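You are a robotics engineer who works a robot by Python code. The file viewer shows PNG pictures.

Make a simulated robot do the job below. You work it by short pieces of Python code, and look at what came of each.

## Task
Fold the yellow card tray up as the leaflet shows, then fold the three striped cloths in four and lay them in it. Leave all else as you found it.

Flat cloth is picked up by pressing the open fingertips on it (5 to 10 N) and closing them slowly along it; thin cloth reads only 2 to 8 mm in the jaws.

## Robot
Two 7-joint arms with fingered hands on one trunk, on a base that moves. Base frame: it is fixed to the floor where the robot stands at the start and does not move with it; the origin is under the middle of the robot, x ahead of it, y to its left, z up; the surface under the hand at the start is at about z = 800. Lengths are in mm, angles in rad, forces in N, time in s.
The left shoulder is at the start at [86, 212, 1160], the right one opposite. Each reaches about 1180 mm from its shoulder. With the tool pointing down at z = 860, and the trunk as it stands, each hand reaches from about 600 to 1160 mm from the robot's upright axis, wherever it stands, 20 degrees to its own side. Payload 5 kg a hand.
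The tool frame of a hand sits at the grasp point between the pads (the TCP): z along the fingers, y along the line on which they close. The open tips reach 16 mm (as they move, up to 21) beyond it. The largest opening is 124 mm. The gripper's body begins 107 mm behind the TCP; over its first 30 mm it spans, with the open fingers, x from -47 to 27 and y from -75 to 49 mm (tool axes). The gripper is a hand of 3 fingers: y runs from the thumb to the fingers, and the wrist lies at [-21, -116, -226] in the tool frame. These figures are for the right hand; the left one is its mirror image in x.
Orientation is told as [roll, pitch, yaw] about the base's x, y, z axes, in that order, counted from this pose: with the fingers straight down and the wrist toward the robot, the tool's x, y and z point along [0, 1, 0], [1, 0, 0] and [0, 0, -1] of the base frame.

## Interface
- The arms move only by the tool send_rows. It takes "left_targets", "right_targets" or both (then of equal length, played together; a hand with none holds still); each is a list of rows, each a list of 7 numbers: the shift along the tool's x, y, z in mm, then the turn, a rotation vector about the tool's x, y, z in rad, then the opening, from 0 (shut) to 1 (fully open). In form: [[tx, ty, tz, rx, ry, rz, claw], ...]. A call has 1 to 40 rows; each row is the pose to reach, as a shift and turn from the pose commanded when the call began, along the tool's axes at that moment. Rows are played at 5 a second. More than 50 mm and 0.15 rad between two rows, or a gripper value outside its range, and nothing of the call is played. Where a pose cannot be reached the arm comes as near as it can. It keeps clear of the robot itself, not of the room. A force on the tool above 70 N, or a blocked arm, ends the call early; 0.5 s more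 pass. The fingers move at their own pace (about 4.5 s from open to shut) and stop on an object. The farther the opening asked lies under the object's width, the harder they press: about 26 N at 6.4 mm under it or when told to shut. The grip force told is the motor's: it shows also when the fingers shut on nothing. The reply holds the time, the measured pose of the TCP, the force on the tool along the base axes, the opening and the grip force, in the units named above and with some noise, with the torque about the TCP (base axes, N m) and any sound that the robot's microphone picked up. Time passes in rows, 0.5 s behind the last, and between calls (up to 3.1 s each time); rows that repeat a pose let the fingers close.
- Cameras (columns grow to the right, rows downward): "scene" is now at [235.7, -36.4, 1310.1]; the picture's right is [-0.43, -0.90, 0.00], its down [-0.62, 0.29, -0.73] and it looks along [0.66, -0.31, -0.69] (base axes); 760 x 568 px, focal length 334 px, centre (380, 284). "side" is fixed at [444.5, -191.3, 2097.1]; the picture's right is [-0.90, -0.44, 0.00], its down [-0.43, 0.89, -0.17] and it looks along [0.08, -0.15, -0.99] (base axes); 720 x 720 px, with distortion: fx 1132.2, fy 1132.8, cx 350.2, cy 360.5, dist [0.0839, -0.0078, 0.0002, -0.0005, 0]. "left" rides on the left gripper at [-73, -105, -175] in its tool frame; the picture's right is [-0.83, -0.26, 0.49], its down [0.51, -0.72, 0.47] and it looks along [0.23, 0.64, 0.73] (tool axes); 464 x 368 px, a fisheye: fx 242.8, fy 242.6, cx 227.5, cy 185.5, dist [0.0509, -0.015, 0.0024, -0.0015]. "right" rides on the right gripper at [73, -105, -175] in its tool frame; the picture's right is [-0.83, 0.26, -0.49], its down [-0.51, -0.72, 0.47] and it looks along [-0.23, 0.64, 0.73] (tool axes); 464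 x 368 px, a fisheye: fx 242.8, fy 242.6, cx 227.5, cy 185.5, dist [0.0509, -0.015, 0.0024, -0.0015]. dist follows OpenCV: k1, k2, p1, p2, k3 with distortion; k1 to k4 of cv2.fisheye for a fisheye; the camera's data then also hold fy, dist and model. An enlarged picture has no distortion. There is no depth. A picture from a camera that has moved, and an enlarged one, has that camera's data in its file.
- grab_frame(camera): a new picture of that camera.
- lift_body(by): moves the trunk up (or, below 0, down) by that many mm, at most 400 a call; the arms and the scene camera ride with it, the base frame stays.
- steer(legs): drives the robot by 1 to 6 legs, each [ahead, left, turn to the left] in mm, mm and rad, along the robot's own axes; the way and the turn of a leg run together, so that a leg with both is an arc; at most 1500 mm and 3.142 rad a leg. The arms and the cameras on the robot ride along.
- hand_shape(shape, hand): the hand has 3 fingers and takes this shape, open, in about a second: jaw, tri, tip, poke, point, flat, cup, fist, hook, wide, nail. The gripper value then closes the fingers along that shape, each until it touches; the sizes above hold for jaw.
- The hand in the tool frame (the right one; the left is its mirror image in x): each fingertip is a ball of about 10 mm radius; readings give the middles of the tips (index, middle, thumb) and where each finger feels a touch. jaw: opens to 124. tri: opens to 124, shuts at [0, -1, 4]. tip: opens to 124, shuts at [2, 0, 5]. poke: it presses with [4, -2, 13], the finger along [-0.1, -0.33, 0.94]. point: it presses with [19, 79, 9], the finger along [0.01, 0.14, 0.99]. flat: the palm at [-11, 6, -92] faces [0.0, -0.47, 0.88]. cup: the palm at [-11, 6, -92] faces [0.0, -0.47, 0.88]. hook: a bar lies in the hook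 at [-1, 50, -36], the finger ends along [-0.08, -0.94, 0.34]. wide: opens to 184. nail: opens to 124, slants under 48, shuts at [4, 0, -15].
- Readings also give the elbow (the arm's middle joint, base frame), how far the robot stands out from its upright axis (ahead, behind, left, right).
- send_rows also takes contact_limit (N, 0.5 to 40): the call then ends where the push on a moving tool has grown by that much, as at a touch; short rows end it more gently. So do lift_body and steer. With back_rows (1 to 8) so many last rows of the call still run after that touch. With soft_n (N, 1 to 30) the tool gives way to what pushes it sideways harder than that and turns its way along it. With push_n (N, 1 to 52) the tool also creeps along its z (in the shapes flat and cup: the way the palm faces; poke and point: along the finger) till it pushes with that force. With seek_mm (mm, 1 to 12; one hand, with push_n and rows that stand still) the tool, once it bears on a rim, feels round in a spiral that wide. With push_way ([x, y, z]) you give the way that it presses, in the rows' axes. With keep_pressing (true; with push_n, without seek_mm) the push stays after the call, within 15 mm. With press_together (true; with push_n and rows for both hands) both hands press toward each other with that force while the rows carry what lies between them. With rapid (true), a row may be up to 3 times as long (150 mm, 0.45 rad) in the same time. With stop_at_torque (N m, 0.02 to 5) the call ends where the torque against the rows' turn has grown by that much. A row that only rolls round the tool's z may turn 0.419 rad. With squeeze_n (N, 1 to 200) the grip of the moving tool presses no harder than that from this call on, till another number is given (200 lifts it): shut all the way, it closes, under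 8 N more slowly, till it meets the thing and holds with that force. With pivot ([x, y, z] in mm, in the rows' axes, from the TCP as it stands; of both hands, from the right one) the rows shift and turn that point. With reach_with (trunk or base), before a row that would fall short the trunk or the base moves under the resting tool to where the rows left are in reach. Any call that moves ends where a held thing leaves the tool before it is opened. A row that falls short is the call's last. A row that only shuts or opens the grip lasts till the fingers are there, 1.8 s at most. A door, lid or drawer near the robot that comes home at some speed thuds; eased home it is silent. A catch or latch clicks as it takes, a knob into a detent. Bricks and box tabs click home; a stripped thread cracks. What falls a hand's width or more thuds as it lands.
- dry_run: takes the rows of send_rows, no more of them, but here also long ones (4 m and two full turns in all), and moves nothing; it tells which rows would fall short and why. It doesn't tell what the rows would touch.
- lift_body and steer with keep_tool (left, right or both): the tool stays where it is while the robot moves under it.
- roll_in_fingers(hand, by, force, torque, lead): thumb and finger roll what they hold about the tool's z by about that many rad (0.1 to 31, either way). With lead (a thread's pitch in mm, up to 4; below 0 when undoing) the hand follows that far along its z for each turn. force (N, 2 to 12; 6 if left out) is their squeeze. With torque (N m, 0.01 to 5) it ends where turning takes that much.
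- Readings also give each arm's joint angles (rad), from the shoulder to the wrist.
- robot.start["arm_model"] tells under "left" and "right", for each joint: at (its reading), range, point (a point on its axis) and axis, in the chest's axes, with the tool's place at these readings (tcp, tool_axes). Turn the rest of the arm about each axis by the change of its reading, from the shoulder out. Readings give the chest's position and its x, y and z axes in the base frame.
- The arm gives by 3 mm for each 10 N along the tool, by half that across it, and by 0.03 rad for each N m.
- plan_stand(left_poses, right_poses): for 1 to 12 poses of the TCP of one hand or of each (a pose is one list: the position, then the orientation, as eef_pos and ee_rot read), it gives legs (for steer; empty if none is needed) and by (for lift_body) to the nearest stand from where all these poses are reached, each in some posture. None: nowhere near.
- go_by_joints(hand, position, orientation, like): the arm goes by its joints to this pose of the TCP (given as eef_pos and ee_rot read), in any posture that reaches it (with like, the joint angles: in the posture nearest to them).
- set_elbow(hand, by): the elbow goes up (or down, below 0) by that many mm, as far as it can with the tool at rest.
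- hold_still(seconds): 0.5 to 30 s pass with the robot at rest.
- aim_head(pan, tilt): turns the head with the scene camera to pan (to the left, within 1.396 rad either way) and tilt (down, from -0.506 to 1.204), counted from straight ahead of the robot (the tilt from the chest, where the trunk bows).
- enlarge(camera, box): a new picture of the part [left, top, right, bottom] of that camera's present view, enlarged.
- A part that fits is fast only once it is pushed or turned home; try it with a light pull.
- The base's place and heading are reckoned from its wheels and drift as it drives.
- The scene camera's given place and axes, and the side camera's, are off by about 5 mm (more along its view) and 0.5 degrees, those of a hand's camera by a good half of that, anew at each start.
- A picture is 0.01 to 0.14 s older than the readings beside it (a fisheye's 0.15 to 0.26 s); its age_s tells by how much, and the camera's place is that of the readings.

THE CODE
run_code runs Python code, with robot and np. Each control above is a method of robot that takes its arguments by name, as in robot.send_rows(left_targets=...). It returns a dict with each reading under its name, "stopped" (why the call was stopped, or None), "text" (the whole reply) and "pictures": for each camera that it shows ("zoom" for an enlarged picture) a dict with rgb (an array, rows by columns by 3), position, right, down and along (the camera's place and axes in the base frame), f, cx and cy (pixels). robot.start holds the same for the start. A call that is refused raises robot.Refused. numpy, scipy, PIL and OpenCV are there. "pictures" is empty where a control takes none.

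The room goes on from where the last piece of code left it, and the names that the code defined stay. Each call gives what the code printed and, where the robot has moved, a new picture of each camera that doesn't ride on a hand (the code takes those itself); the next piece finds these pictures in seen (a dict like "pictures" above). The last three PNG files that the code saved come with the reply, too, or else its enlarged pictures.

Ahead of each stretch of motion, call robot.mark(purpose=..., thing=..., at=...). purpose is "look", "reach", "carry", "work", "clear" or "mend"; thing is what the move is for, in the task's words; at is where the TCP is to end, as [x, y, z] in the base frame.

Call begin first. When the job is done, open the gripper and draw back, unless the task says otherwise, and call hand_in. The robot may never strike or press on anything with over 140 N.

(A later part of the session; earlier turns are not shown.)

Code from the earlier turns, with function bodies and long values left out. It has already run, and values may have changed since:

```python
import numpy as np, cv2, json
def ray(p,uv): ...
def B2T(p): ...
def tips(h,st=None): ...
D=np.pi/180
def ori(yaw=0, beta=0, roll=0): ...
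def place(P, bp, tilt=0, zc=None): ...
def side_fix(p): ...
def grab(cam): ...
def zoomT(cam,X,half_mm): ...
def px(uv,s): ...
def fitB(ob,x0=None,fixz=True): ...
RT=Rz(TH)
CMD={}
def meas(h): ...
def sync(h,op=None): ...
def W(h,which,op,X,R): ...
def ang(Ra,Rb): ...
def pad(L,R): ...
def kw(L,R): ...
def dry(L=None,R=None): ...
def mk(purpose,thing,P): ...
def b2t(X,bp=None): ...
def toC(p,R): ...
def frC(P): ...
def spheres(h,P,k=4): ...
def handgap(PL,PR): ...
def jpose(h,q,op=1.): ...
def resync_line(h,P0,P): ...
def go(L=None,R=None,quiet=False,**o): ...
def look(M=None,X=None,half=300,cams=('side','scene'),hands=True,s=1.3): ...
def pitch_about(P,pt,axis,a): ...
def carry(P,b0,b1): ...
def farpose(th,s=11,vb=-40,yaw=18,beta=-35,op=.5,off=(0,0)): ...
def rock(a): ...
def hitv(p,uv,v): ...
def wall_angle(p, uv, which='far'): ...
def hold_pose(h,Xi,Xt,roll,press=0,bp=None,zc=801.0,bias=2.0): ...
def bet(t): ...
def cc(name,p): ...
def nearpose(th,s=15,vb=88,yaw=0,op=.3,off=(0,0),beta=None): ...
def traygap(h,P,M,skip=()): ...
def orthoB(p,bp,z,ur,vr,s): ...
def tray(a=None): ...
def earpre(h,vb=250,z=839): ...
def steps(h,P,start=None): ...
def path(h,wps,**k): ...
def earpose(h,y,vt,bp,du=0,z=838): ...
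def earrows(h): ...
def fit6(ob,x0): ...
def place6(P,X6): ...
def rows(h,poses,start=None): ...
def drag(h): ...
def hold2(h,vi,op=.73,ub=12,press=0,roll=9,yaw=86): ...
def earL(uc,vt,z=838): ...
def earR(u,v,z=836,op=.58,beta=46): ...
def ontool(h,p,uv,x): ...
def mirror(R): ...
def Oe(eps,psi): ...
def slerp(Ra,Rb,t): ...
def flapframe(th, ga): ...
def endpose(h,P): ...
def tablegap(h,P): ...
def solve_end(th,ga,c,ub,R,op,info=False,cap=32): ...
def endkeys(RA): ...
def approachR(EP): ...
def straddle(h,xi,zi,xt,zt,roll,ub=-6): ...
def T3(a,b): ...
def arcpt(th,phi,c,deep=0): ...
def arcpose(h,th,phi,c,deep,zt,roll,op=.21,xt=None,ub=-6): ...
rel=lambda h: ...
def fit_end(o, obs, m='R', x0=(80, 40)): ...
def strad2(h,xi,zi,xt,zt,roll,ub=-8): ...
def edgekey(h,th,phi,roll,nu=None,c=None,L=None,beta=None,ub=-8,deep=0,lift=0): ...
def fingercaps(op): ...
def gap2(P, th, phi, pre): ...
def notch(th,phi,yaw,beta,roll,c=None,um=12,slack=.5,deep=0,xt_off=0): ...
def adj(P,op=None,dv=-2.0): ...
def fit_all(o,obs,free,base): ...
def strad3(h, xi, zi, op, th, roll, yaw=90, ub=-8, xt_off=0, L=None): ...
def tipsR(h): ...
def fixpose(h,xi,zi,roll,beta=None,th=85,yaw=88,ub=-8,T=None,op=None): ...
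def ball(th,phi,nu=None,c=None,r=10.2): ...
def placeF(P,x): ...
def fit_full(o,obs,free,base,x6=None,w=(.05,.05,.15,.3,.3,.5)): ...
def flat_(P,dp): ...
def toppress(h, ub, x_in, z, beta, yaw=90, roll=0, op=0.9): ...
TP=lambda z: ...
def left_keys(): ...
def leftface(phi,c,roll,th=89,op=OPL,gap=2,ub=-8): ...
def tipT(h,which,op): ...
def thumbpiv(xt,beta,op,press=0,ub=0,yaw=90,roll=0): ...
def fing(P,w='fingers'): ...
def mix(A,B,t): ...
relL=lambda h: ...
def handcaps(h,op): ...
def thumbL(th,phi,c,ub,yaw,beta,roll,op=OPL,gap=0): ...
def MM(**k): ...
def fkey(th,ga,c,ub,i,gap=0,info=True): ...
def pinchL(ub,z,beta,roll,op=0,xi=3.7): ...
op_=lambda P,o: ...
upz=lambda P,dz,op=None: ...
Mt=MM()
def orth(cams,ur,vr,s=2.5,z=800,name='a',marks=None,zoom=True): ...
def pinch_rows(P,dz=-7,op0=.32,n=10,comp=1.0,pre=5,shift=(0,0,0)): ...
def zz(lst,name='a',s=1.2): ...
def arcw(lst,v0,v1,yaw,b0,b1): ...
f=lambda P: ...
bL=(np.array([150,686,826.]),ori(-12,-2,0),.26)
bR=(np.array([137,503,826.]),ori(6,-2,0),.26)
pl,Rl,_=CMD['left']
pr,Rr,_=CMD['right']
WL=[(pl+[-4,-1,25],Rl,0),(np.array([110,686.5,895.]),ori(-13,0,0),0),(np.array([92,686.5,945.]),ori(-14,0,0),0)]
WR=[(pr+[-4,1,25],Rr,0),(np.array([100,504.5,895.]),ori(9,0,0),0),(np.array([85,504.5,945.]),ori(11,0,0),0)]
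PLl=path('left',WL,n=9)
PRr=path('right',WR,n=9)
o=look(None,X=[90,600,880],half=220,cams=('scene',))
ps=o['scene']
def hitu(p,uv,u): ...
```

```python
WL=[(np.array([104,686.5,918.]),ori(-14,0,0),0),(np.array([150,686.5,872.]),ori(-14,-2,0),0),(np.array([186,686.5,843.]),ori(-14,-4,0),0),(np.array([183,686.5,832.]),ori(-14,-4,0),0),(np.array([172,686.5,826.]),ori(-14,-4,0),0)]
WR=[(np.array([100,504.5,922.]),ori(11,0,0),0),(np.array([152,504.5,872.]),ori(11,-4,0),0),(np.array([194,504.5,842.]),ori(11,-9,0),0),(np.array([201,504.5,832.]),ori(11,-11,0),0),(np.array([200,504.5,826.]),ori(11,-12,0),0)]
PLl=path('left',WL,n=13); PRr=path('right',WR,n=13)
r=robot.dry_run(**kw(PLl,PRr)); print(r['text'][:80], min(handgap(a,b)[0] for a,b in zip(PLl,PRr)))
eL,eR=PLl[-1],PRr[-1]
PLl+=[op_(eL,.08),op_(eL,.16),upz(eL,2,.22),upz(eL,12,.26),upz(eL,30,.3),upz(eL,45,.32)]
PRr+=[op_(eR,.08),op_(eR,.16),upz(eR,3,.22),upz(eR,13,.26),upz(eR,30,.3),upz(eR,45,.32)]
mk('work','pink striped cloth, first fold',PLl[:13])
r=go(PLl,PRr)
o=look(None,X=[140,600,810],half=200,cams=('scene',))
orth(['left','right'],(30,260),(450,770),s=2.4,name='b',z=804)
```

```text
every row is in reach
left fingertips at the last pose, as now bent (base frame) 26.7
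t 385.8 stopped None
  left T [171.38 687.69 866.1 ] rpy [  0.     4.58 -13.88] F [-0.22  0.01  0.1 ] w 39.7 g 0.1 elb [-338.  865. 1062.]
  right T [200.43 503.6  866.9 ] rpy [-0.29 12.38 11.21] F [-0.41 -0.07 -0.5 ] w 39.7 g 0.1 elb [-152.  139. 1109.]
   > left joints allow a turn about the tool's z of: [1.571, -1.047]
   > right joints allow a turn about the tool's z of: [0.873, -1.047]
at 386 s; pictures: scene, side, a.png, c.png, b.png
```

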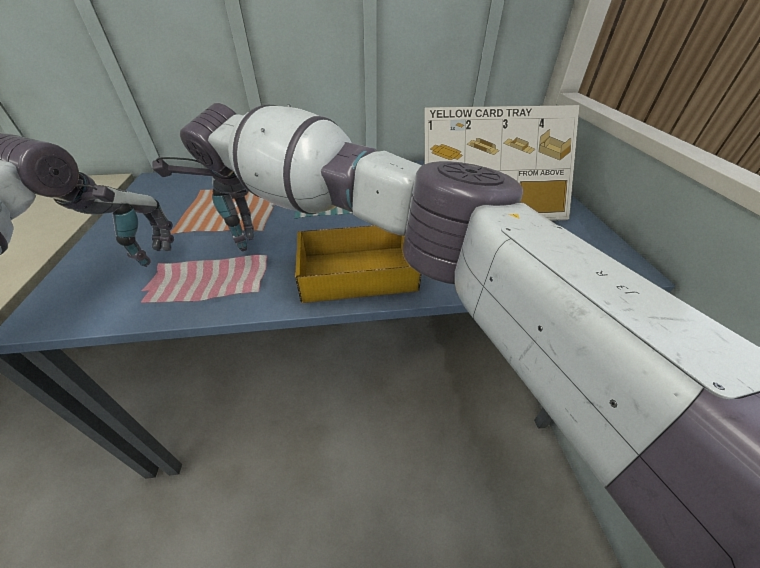

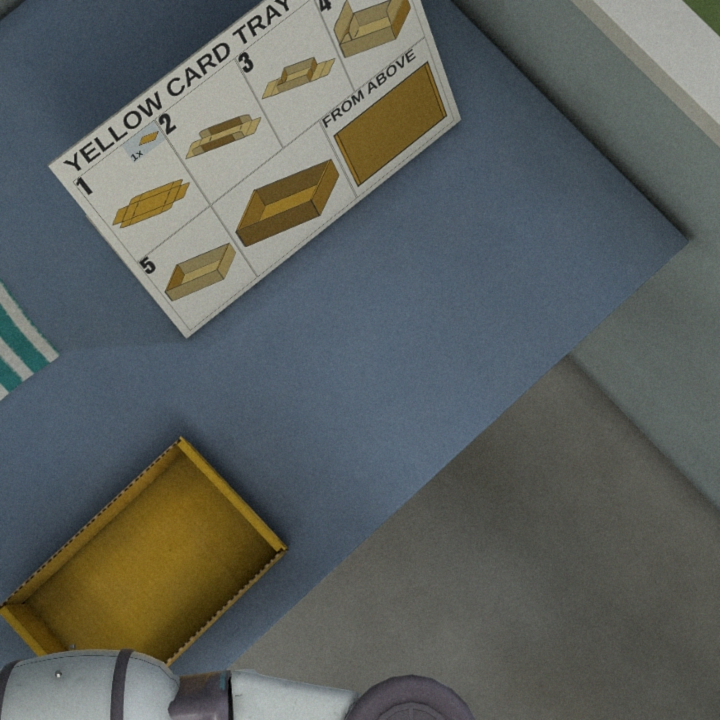

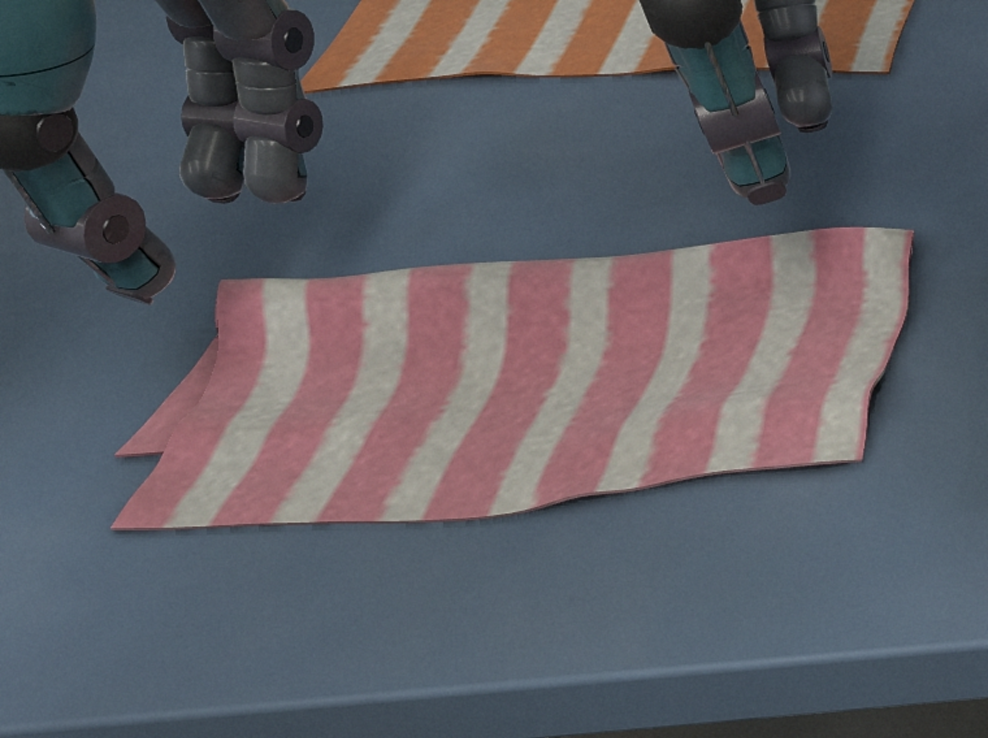

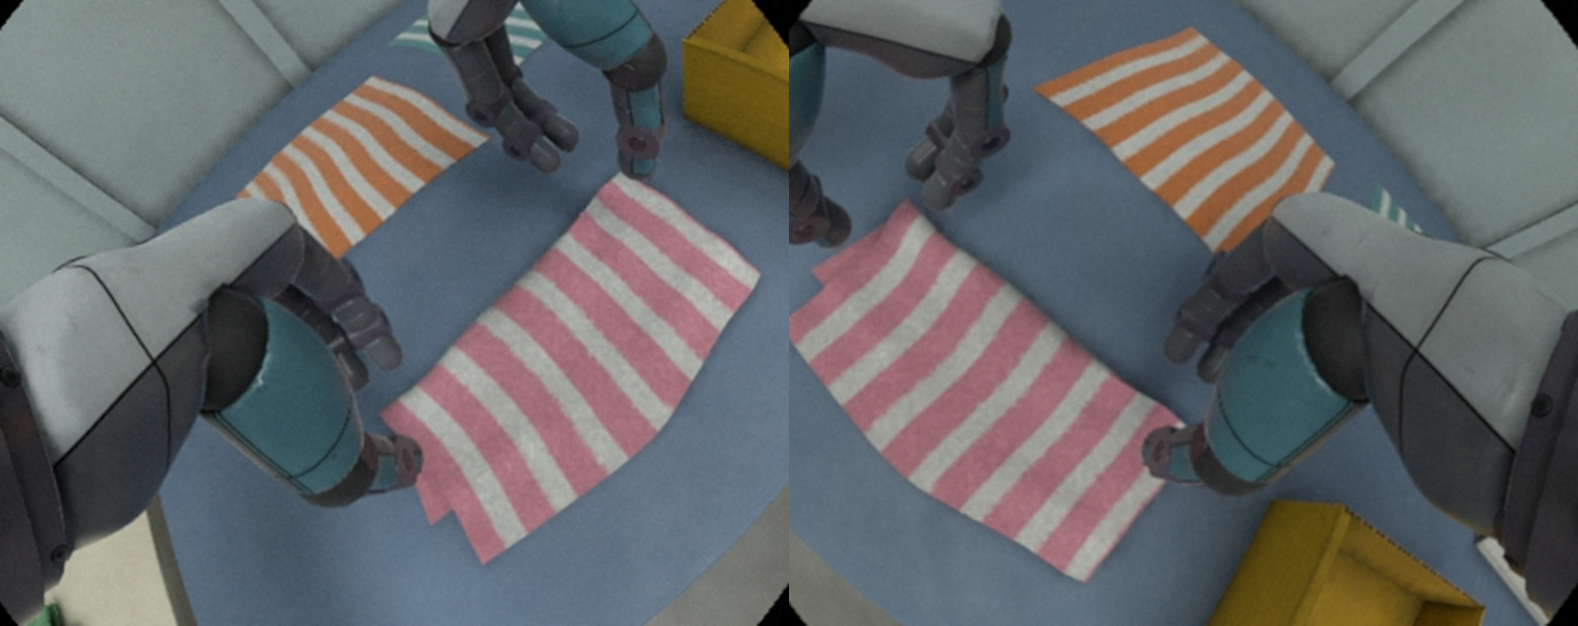

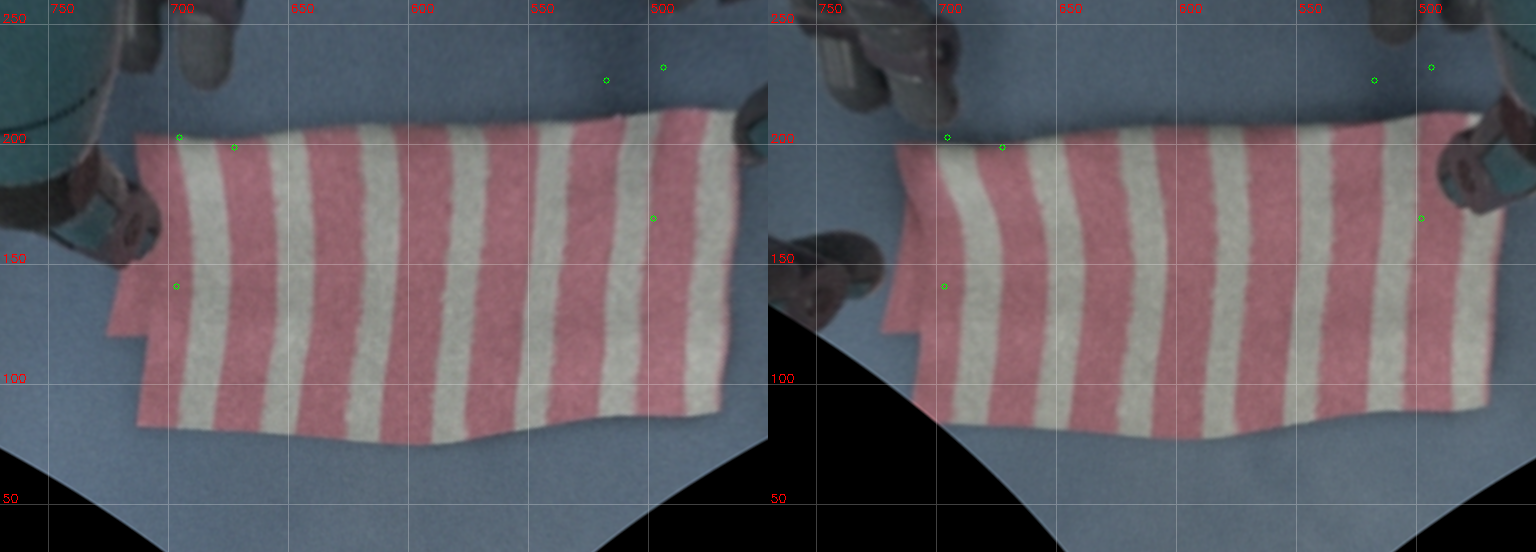

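```python
sync('left',.32); sync('right',.32)
def thumbat(h,X,yaw,beta,op=.12,roll=0):
    R=ori(yaw,beta,roll); return (np.array(X,float)-R@tipT(h,'thumb',op),R,op)
tL=thumbat('left',[127,718,820],-80,22); tR=thumbat('right',[86,615,820],60,22)
tL2=thumbat('left',[87,718,810],-80,22)
for yl,yr,vr in((-80,60,615),(-80,70,625),(-90,70,625),(-70,50,610),(-80,80,630)):
    a=thumbat('left',[127,718,810],yl,22); b=thumbat('right',[86,vr,810],yr,22); c=thumbat('left',[87,718,810],yl,22)
    r=robot.dry_run(**kw([upz(a,10),c],[upz(b,10),b]))
    print(yl,yr,vr,handgap(a,b),handgap(c,b),traygap('right',b,Mt),r['text'][:60])
```

```text
-80 60 615 (np.float64(-5.3), 'index0', 'middle0') (np.float64(-9.2), 'middle0', 'index0') (83.9, 'wrist2', 'L') every row is in reach
left fingertips at the last pose, as n
-80 70 625 (np.float64(-17.9), 'index0', 'middle0') (np.float64(-17.4), 'index0', 'index0') (81.7, 'wrist2', 'L') every row is in reach
left fingertips at the last pose, as n
-90 70 625 (np.float64(-21.1), 'index0', 'middle0') (np.float64(-13.1), 'middle0', 'index0') (81.7, 'wrist2', 'L') every row is in reach
left fingertips at the last pose, as n
-70 50 610 (np.float64(8.5), 'index0', 'middle0') (np.float64(2.6), 'middle0', 'index0') (96.6, 'wrist2', 'L') every row is in reach
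left fingertips at the last pose, as n
-80 80 630 (np.float64(-8.4), 'index0', 'middle0') (np.float64(-22.2), 'index0', 'index0') (81.5, 'wrist2', 'L') every row is in reach
left fingertips at the last pose, as n
at 386 s; pictures: scene, side
```

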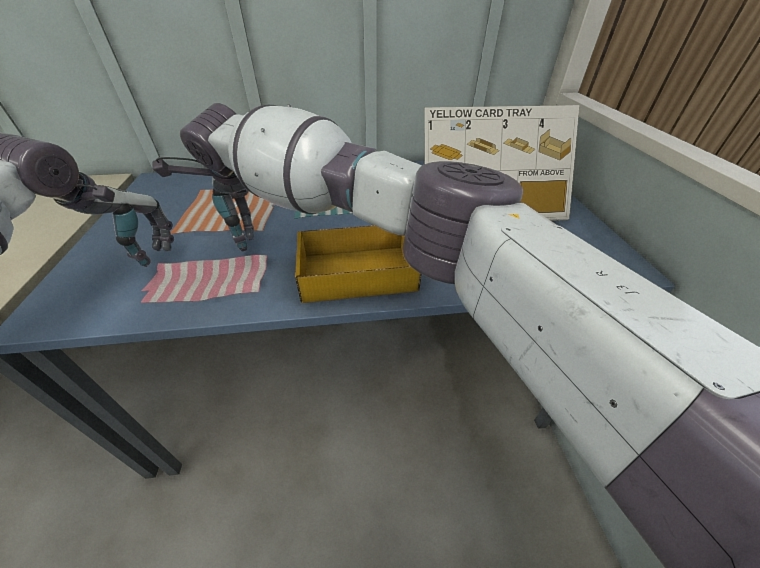

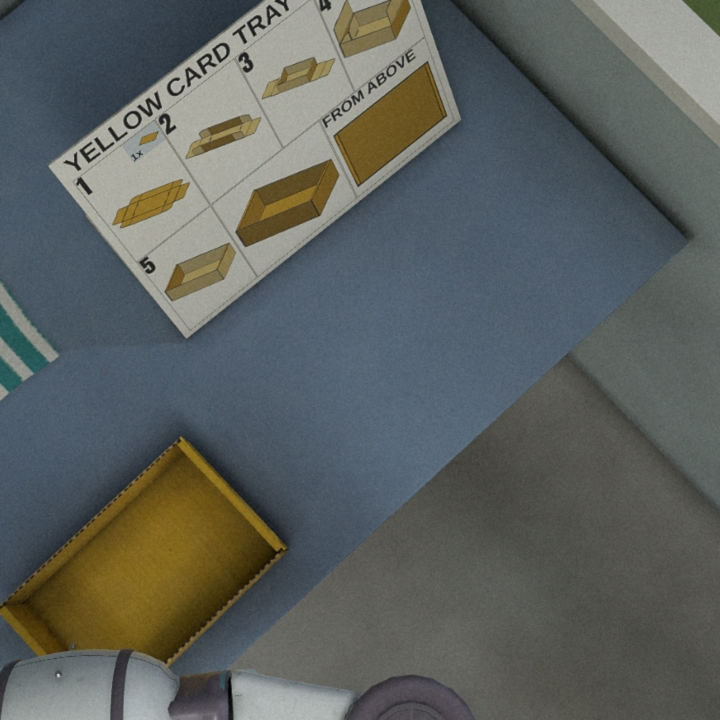

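```python
def low(h,P): return [round(float((P[0]+P[1]@tipT(h,w,P[2]))[2]),1) for w in('index','middle','thumb')]
for yl,yr,rl,vr in((-20,15,20,650),(-15,10,22,650),(-10,10,25,655),(-20,10,22,640),(-25,5,22,645)):
    a=thumbat('left',[127,718,810],yl,17,.2,-rl); b=thumbat('right',[86,vr,810],yr,17,.2,rl); c=thumbat('left',[87,718,810],yl,17,.2,-rl)
    print(yl,yr,rl,vr,handgap(a,b),handgap(c,b),traygap('right',b,Mt),low('left',a),low('right',b))
a=thumbat('left',[127,718,810],-15,17,.2,-22); b=thumbat('right',[86,648,810],10,17,.2,22); c=thumbat('left',[87,718,810],-15,17,.2,-22)
r=robot.dry_run(**kw([upz(a,10),c],[upz(b,10),b])); print(r['text'][:300])
```

```text
-20 15 20 650 (np.float64(25.3), 'index2', 'index1') (np.float64(7.3), 'index2', 'index2') (139.1, 'wrist2', 'L') [825.0, 817.2, 810.0] [825.0, 817.2, 810.0]
-15 10 22 650 (np.float64(31.7), 'index2', 'index1') (np.float64(14.3), 'index2', 'index2') (143.7, 'wrist2', 'L') [825.3, 816.7, 810.0] [825.3, 816.7, 810.0]
-10 10 25 655 (np.float64(30.6), 'thumb3', 'index2') (np.float64(13.1), 'index2', 'index2') (135.5, 'wrist2', 'L') [825.7, 816.0, 810.0] [825.7, 816.0, 810.0]
-20 10 22 640 (np.float64(35.5), 'index2', 'index2') (np.float64(21.0), 'index2', 'index2') (136.4, 'wrist2', 'L') [825.3, 816.7, 810.0] [825.3, 816.7, 810.0]
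-25 5 22 645 (np.float64(30.3), 'index2', 'index2') (np.float64(16.8), 'index2', 'index2') (153.2, 'wrist2', 'L') [825.3, 816.7, 810.0] [825.3, 816.7, 810.0]
every row is in reach
left fingertips at the last pose, as now bent (base frame): [[807.0, 319.0, 827.0], [821.0, 335.0, 818.0], [767.0, 362.0, 807.0]]
right fingertips at the last pose, as now bent (base frame): [[795.0, 289.0, 828.0], [792.0, 266.0, 818.0], [737.0, 294.0, 806.0]]
at 386 s; pictures: scene, side
```

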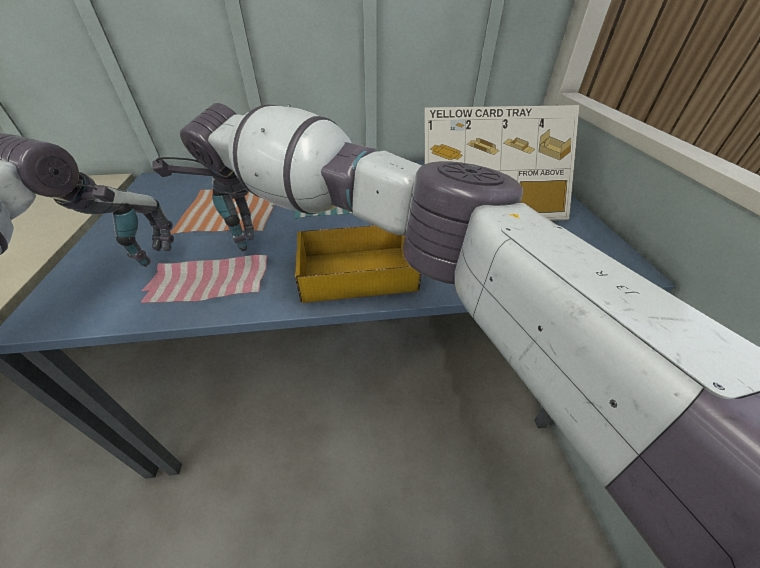

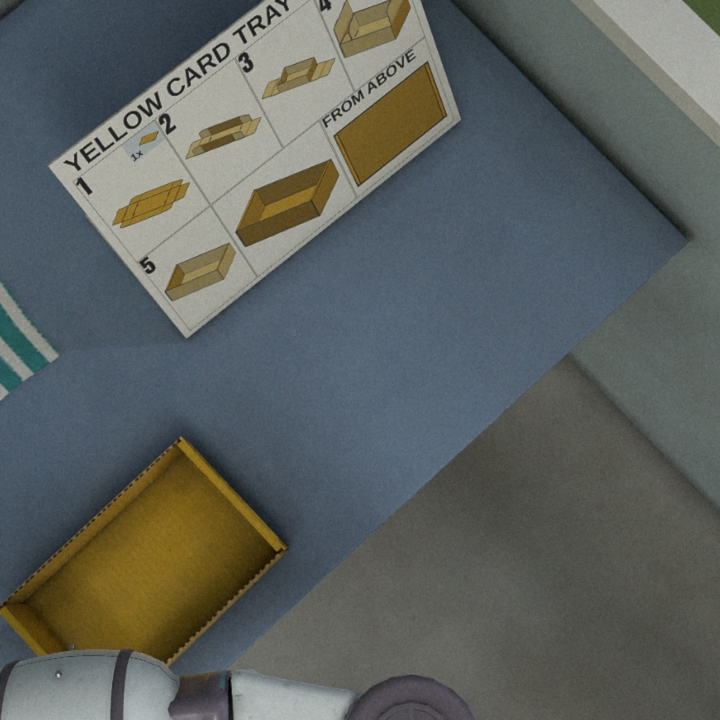

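```python
def tipat(h,w,X,yaw,beta,op=.12,roll=0):
    R=ori(yaw,beta,roll); return (np.array(X,float)-R@tipT(h,w,op),R,op)
a=tipat('left','middle',[129,717,819],-8,-6,.16,-27); b=tipat('right','middle',[86,632,819],12,-6,.16,27); c=tipat('left','middle',[89,717,809],-8,-6,.16,-27)
print(handgap(a,b),handgap(c,upz(b,-10)),low('left',a),low('right',b),traygap('right',b,Mt))
PLl=path('left',[upz(a,22),a],n=10); PRr=path('right',[upz(b,25),b],n=10)
print(min(handgap(x_,y_)[0] for x_,y_ in zip(PLl,PRr)))
mk('mend','pink striped cloth: even up the lower corner',PLl)
r=go(PLl,PRr)
print(B2T(tips('left')),B2T(tips('right')))
zz([('left',[125,715,802],55),('right',[95,660,802],70)],'a',1.5)
orth(['left','right'],(40,230),(560,760),s=3.5,name='b',z=802)
```

```text
(np.float64(35.5), 'index2', 'index1') (np.float64(23.9), 'index2', 'index2') [829.9, 819.0, 831.3] [829.9, 819.0, 831.3] (155.1, 'wrist2', 'L')
35.5
t 388.2 stopped None
  left T [109.42 708.52 831.5 ] rpy [-26.87   6.02  -8.27] F [ 0.07 -0.41 -0.1 ] w 20.6 g 0.1 elb [-406.  902. 1039.]
  right T [ 65.69 640.58 831.2 ] rpy [26.81  5.9  11.96] F [-0.43  0.25 -0.4 ] w 19.7 g 0.1 elb [-168.   91. 1014.]
   > left joints allow a turn about the tool's z of: [1.571, -2.793]
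   > right joints allow a turn about the tool's z of: [1.571, -1.92]
[[127.46 697.58 829.81]
 [129.45 717.84 817.97]
 [ 88.08 709.75 830.74]] [[ 82.6  653.72 828.89]
 [ 86.4  633.5  817.47]
 [ 44.87 638.84 829.04]]
at 388 s; pictures: scene, side, a.png, b.png
```

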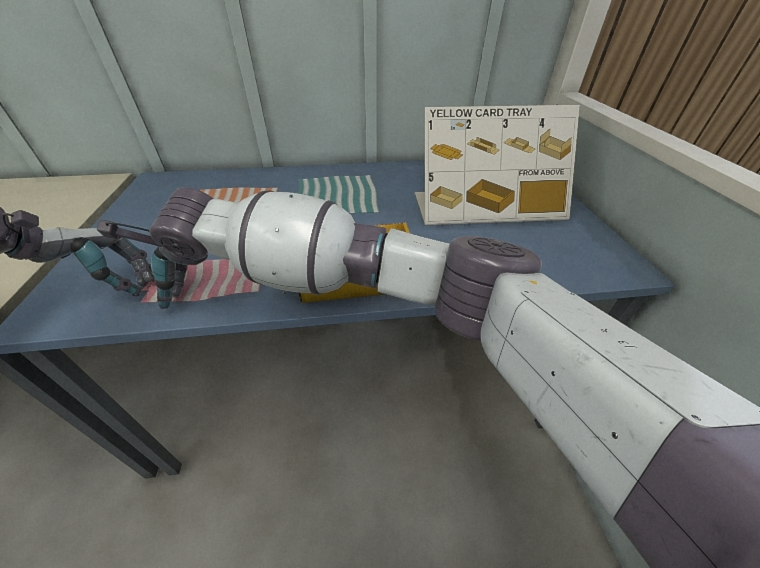

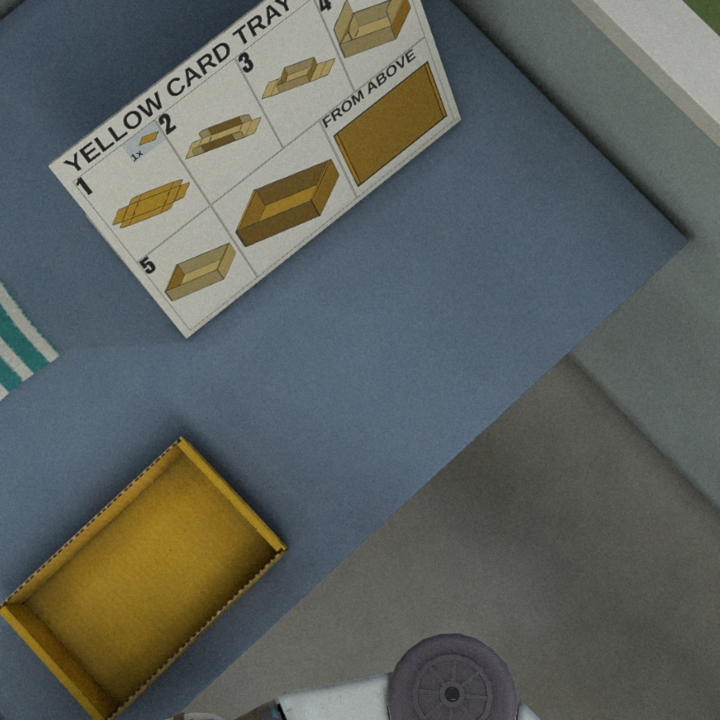

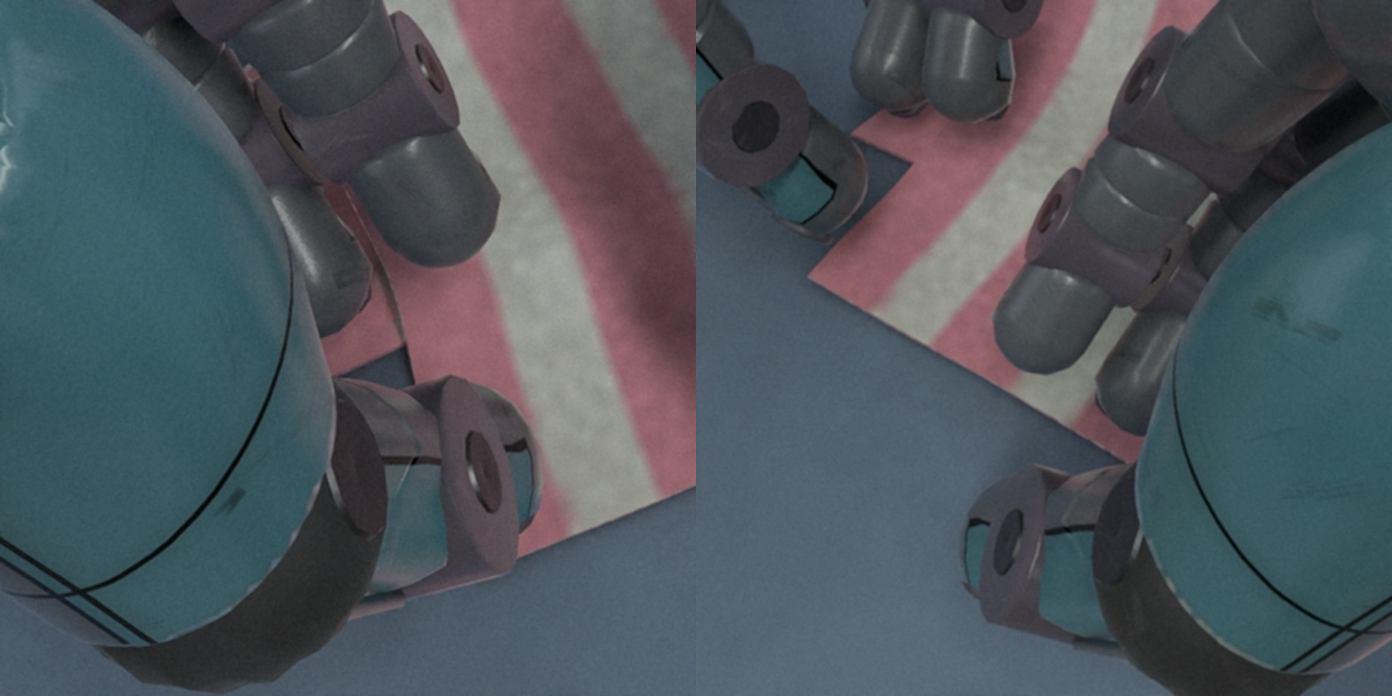

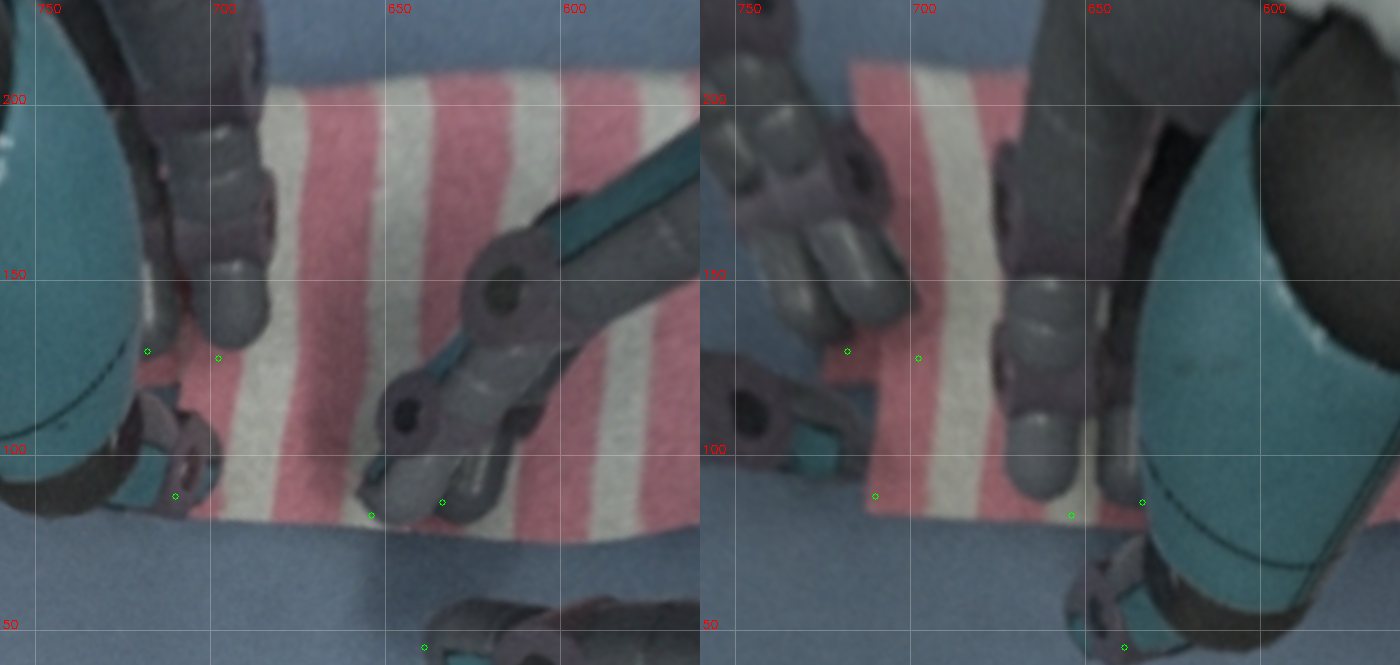

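```python
a1=(a[0]+[-1,-.5,-10.5],a[1],a[2]); b1=(b[0]+[-1,0,-10],b[1],b[2]); a2=(a1[0]+[-41,1,0],a[1],a[2])
PLl=[mix(a,a1,t) for t in(.5,.85,1)]+[mix(a1,a2,t) for t in(.05,.2,.4,.6,.8,.95,1)]
PRr=[mix(b,b1,t) for t in(.5,.85,1)]+[b1]*7
mk('mend','pink striped cloth: even up the lower corner',PLl)
r=go(PLl,PRr)
print(B2T(tips('left')),B2T(tips('right')))
zz([('left',[130,700,802],110),('right',[130,660,802],110)],'a',1.5)
orth(['left','right'],(40,230),(560,760),s=3.5,name='b',z=802)
```

```text
t 390.5 stopped None
  left T [ 67.65 709.05 823.1 ] rpy [-26.7    5.67  -8.27] F [ 0.98 -0.01  4.1 ] w 21.8 g 0.1 elb [-444.  924. 1050.]
  right T [ 64.85 640.   822.5 ] rpy [26.81  5.79 11.9 ] F [-0.62  0.17  2.5 ] w 20.0 g 0.0 elb [-168.   92. 1013.]
   > left joints allow a turn about the tool's z of: [1.745, -3.142]
   > right joints allow a turn about the tool's z of: [1.571, -1.92]
[[ 85.7  698.12 821.5 ]
 [ 87.77 718.39 809.72]
 [ 46.31 710.29 822.21]] [[ 81.78 653.12 820.23]
 [ 85.97 632.99 808.77]
 [ 44.03 638.28 820.3 ]]
at 391 s; pictures: scene, side, a.png, b.png
```

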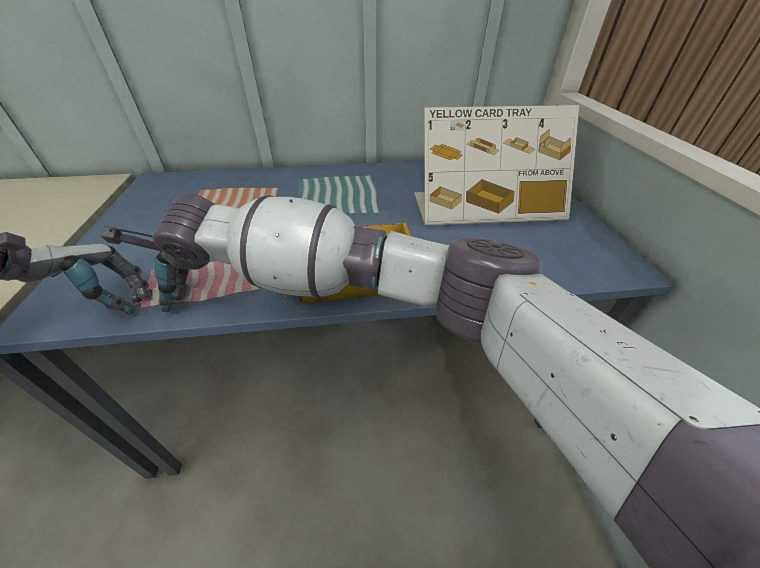

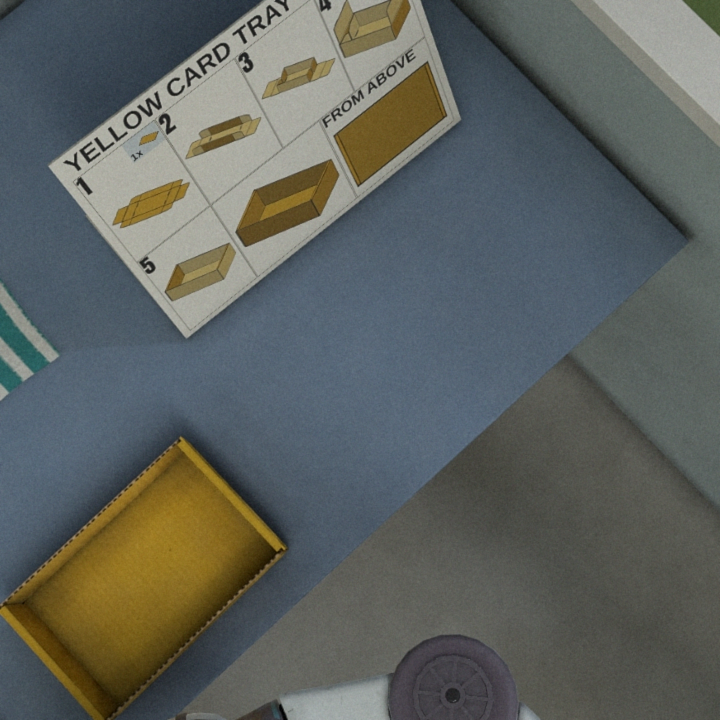

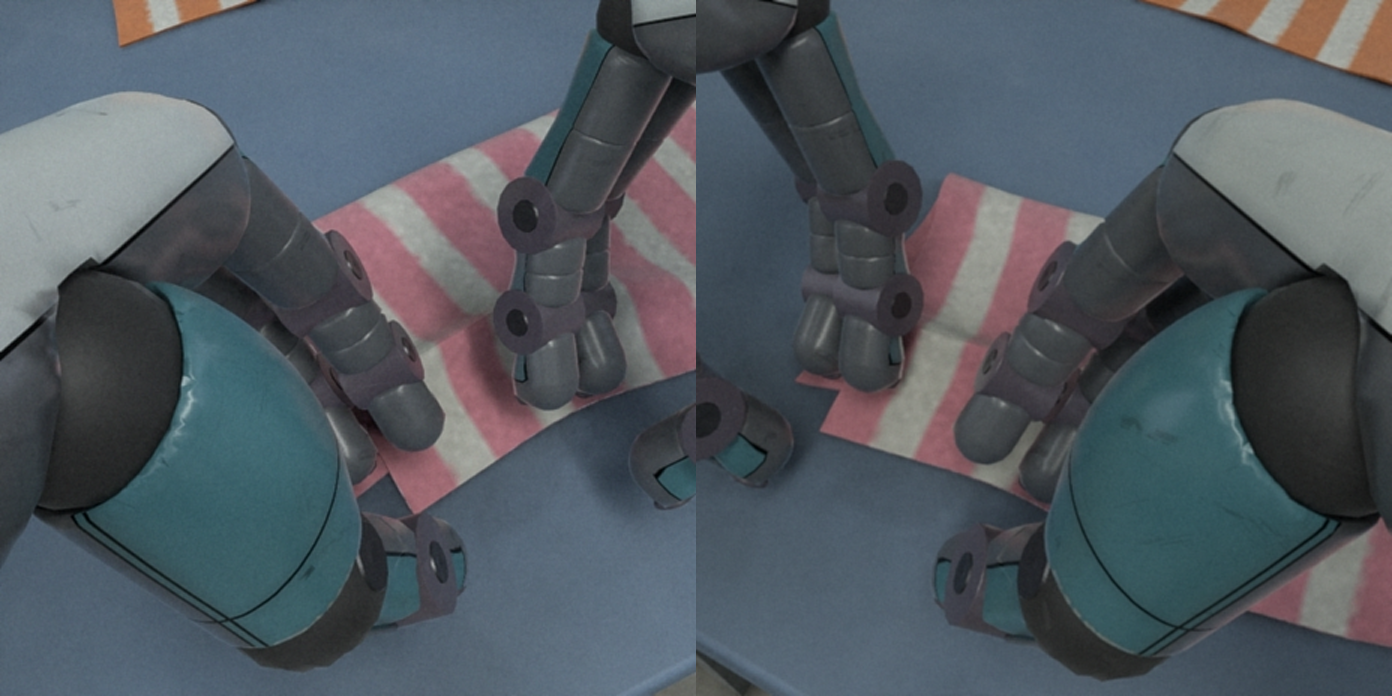

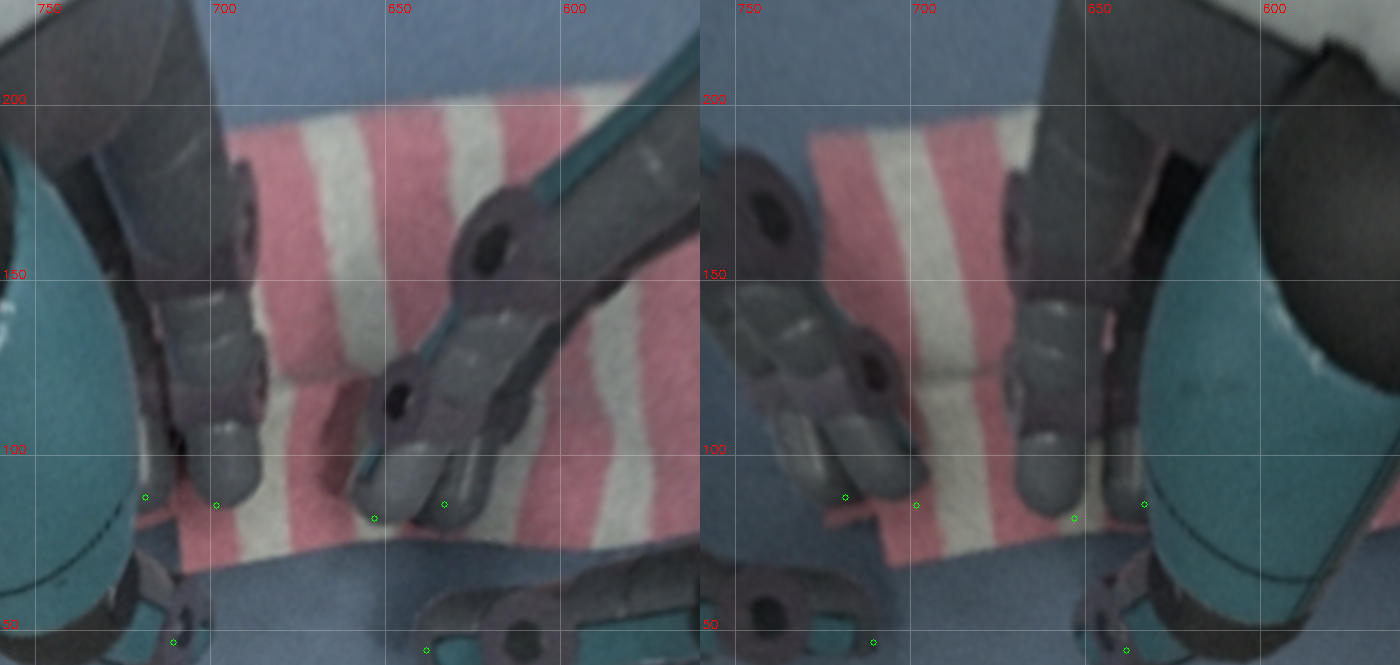

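```python
def pair(C,psi,z,sep=86,op=.32,far='left',beta=2,roll=0,bl=None,br=None):
    e=np.array([np.cos(psi*D),np.sin(psi*D),0]); C=np.array([C[0],C[1],z],float); sg=1 if far=='left' else -1
    rl=-sg*roll; rr=-sg*roll
    L=(C+sg*e*sep/2-e*3,ori(psi-90,beta if bl is None else bl,rl),op); R=(C-sg*e*sep/2-e*3,ori(psi+90,beta if br is None else br,rr),op)
    return L,R
def quiet_dry(L,R):
    t=robot.dry_run(**kw(L,R))['text']; return t.split('\nleft fingertips')[0].split('\nright fingertips')[0][:500]
for far in('left','right'):
    A_=pair((143,595),7,880,far=far); B_=pair((143,595),7,814,far=far); B0=pair((143,595),7,814,far=far,op=0); C_=pair((135,595),7,1020,far=far,op=0); D_=pair((127.5,200),1.8,1020,far=far,op=0); E_=pair((127.5,296),1.8,825,far=far,op=0.15)
    print(far,handgap(*B_),handgap(*B0),traygap('left',E_[0],Mt,skip=('floor',)),traygap('right',E_[1],Mt,skip=('floor',)),traygap('right',B_[1],Mt))
    print(quiet_dry([x_[0] for x_ in(A_,B_,C_,D_,E_)],[x_[1] for x_ in(A_,B_,C_,D_,E_)]))
```

```text
left (np.float64(23.8), 'palm', 'palm') (np.float64(23.8), 'palm', 'palm') (0.9, 'thumb1', 'Ltop') (-1.0, 'middle0', 'Lin') (130.2, 'cam', 'L')
every row is in reach
right (np.float64(23.8), 'palm', 'palm') (np.float64(23.8), 'palm', 'palm') (0.9, 'thumb1', 'Ltop') (-1.0, 'middle0', 'Lin') (135.4, 'cam', 'Ltop')
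right hand would fall short: row 1, 2, 3 (row 1: joint 2 at its end (1 is at the shoulder); short by 13.0 mm and 0.14 rad; another posture of the arm reaches the last pose; with reach_with the robot looks for a place from which the rows are in reach)
at 391 s; pictures: scene, side
```

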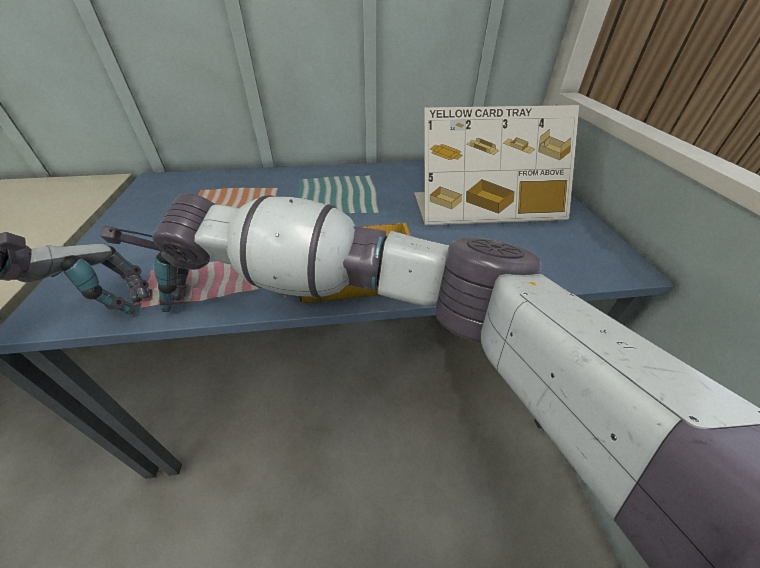

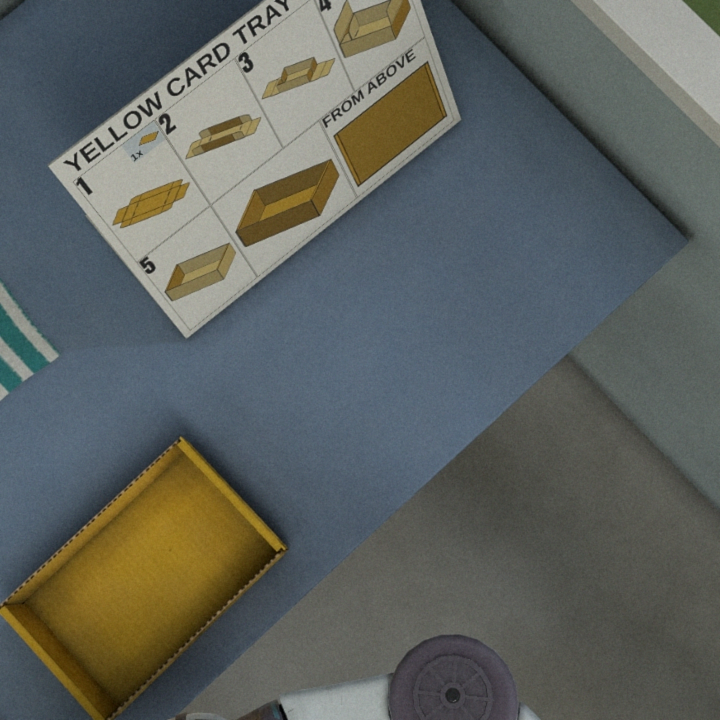

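```python
A_=pair((141,594),7,868,sep=82)
a3=(a2[0]+[-9,0,0],a2[1],a2[2])
WL=[upz(a3,22),(np.array([110,705,872.]),slerp(a3[1],A_[0][1],.3),.22),(np.array([175,660,878.]),slerp(a3[1],A_[0][1],.8),.3),A_[0]]
WR=[upz(b1,22),(np.array([66,608,870.]),slerp(b1[1],A_[1][1],.35),.22),(np.array([85,585,876.]),slerp(b1[1],A_[1][1],.8),.3),A_[1]]
PLl=[mix(a2,a3,.6),a3]+path('left',WL,start=a3,n=17); PRr=[b1,b1]+path('right',WR,start=b1,n=17)
LL,RR=pad(PLl,PRr)
print(len(PLl),len(PRr),[handgap(x_,y_)[0] for x_,y_ in zip(LL,RR)])
assert min(handgap(x_,y_)[0] for x_,y_ in zip(LL,RR))>12
mk('reach','pink striped cloth, middle of the strip',PLl)
r=go(LL,RR)
orth(['left','right'],(30,260),(440,760),s=2.4,name='a',z=803)
o=look(None,X=[140,600,810],half=200,cams=('side','scene')) if False else None
zz([('scene',[140,600,810],190)],'b',1.3)
```

```text
19 19 [np.float64(24.2), np.float64(24.5), np.float64(24.5), np.float64(24.7), np.float64(26.3), np.float64(30.4), np.float64(33.4), np.float64(39.3), np.float64(37.3), np.float64(35.1), np.float64(35.1), np.float64(37.1), np.float64(40.5), np.float64(44.8), np.float64(46.1), np.float64(37.0), np.float64(25.5), np.float64(22.5), np.float64(20.0)]
t 394.8 stopped None
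  left T [179.43 598.58 867.9 ] rpy [  0.    -2.18 -82.98] F [-0.22  0.01 -0.1 ] w 40.6 g 0.2 elb [-253.  773. 1045.]
  right T [ 97.89 588.87 867.6 ] rpy [ 0.11 -2.18 96.64] F [-0.32 -0.03  0.1 ] w 39.1 g 0.0 elb [-156.  133. 1076.]
   > left joints allow a turn about the tool's z of: [0.873, -1.571]
   > right joints allow a turn about the tool's z of: [1.745, -0.524]
at 395 s; pictures: scene, side, a.png, b.png
```

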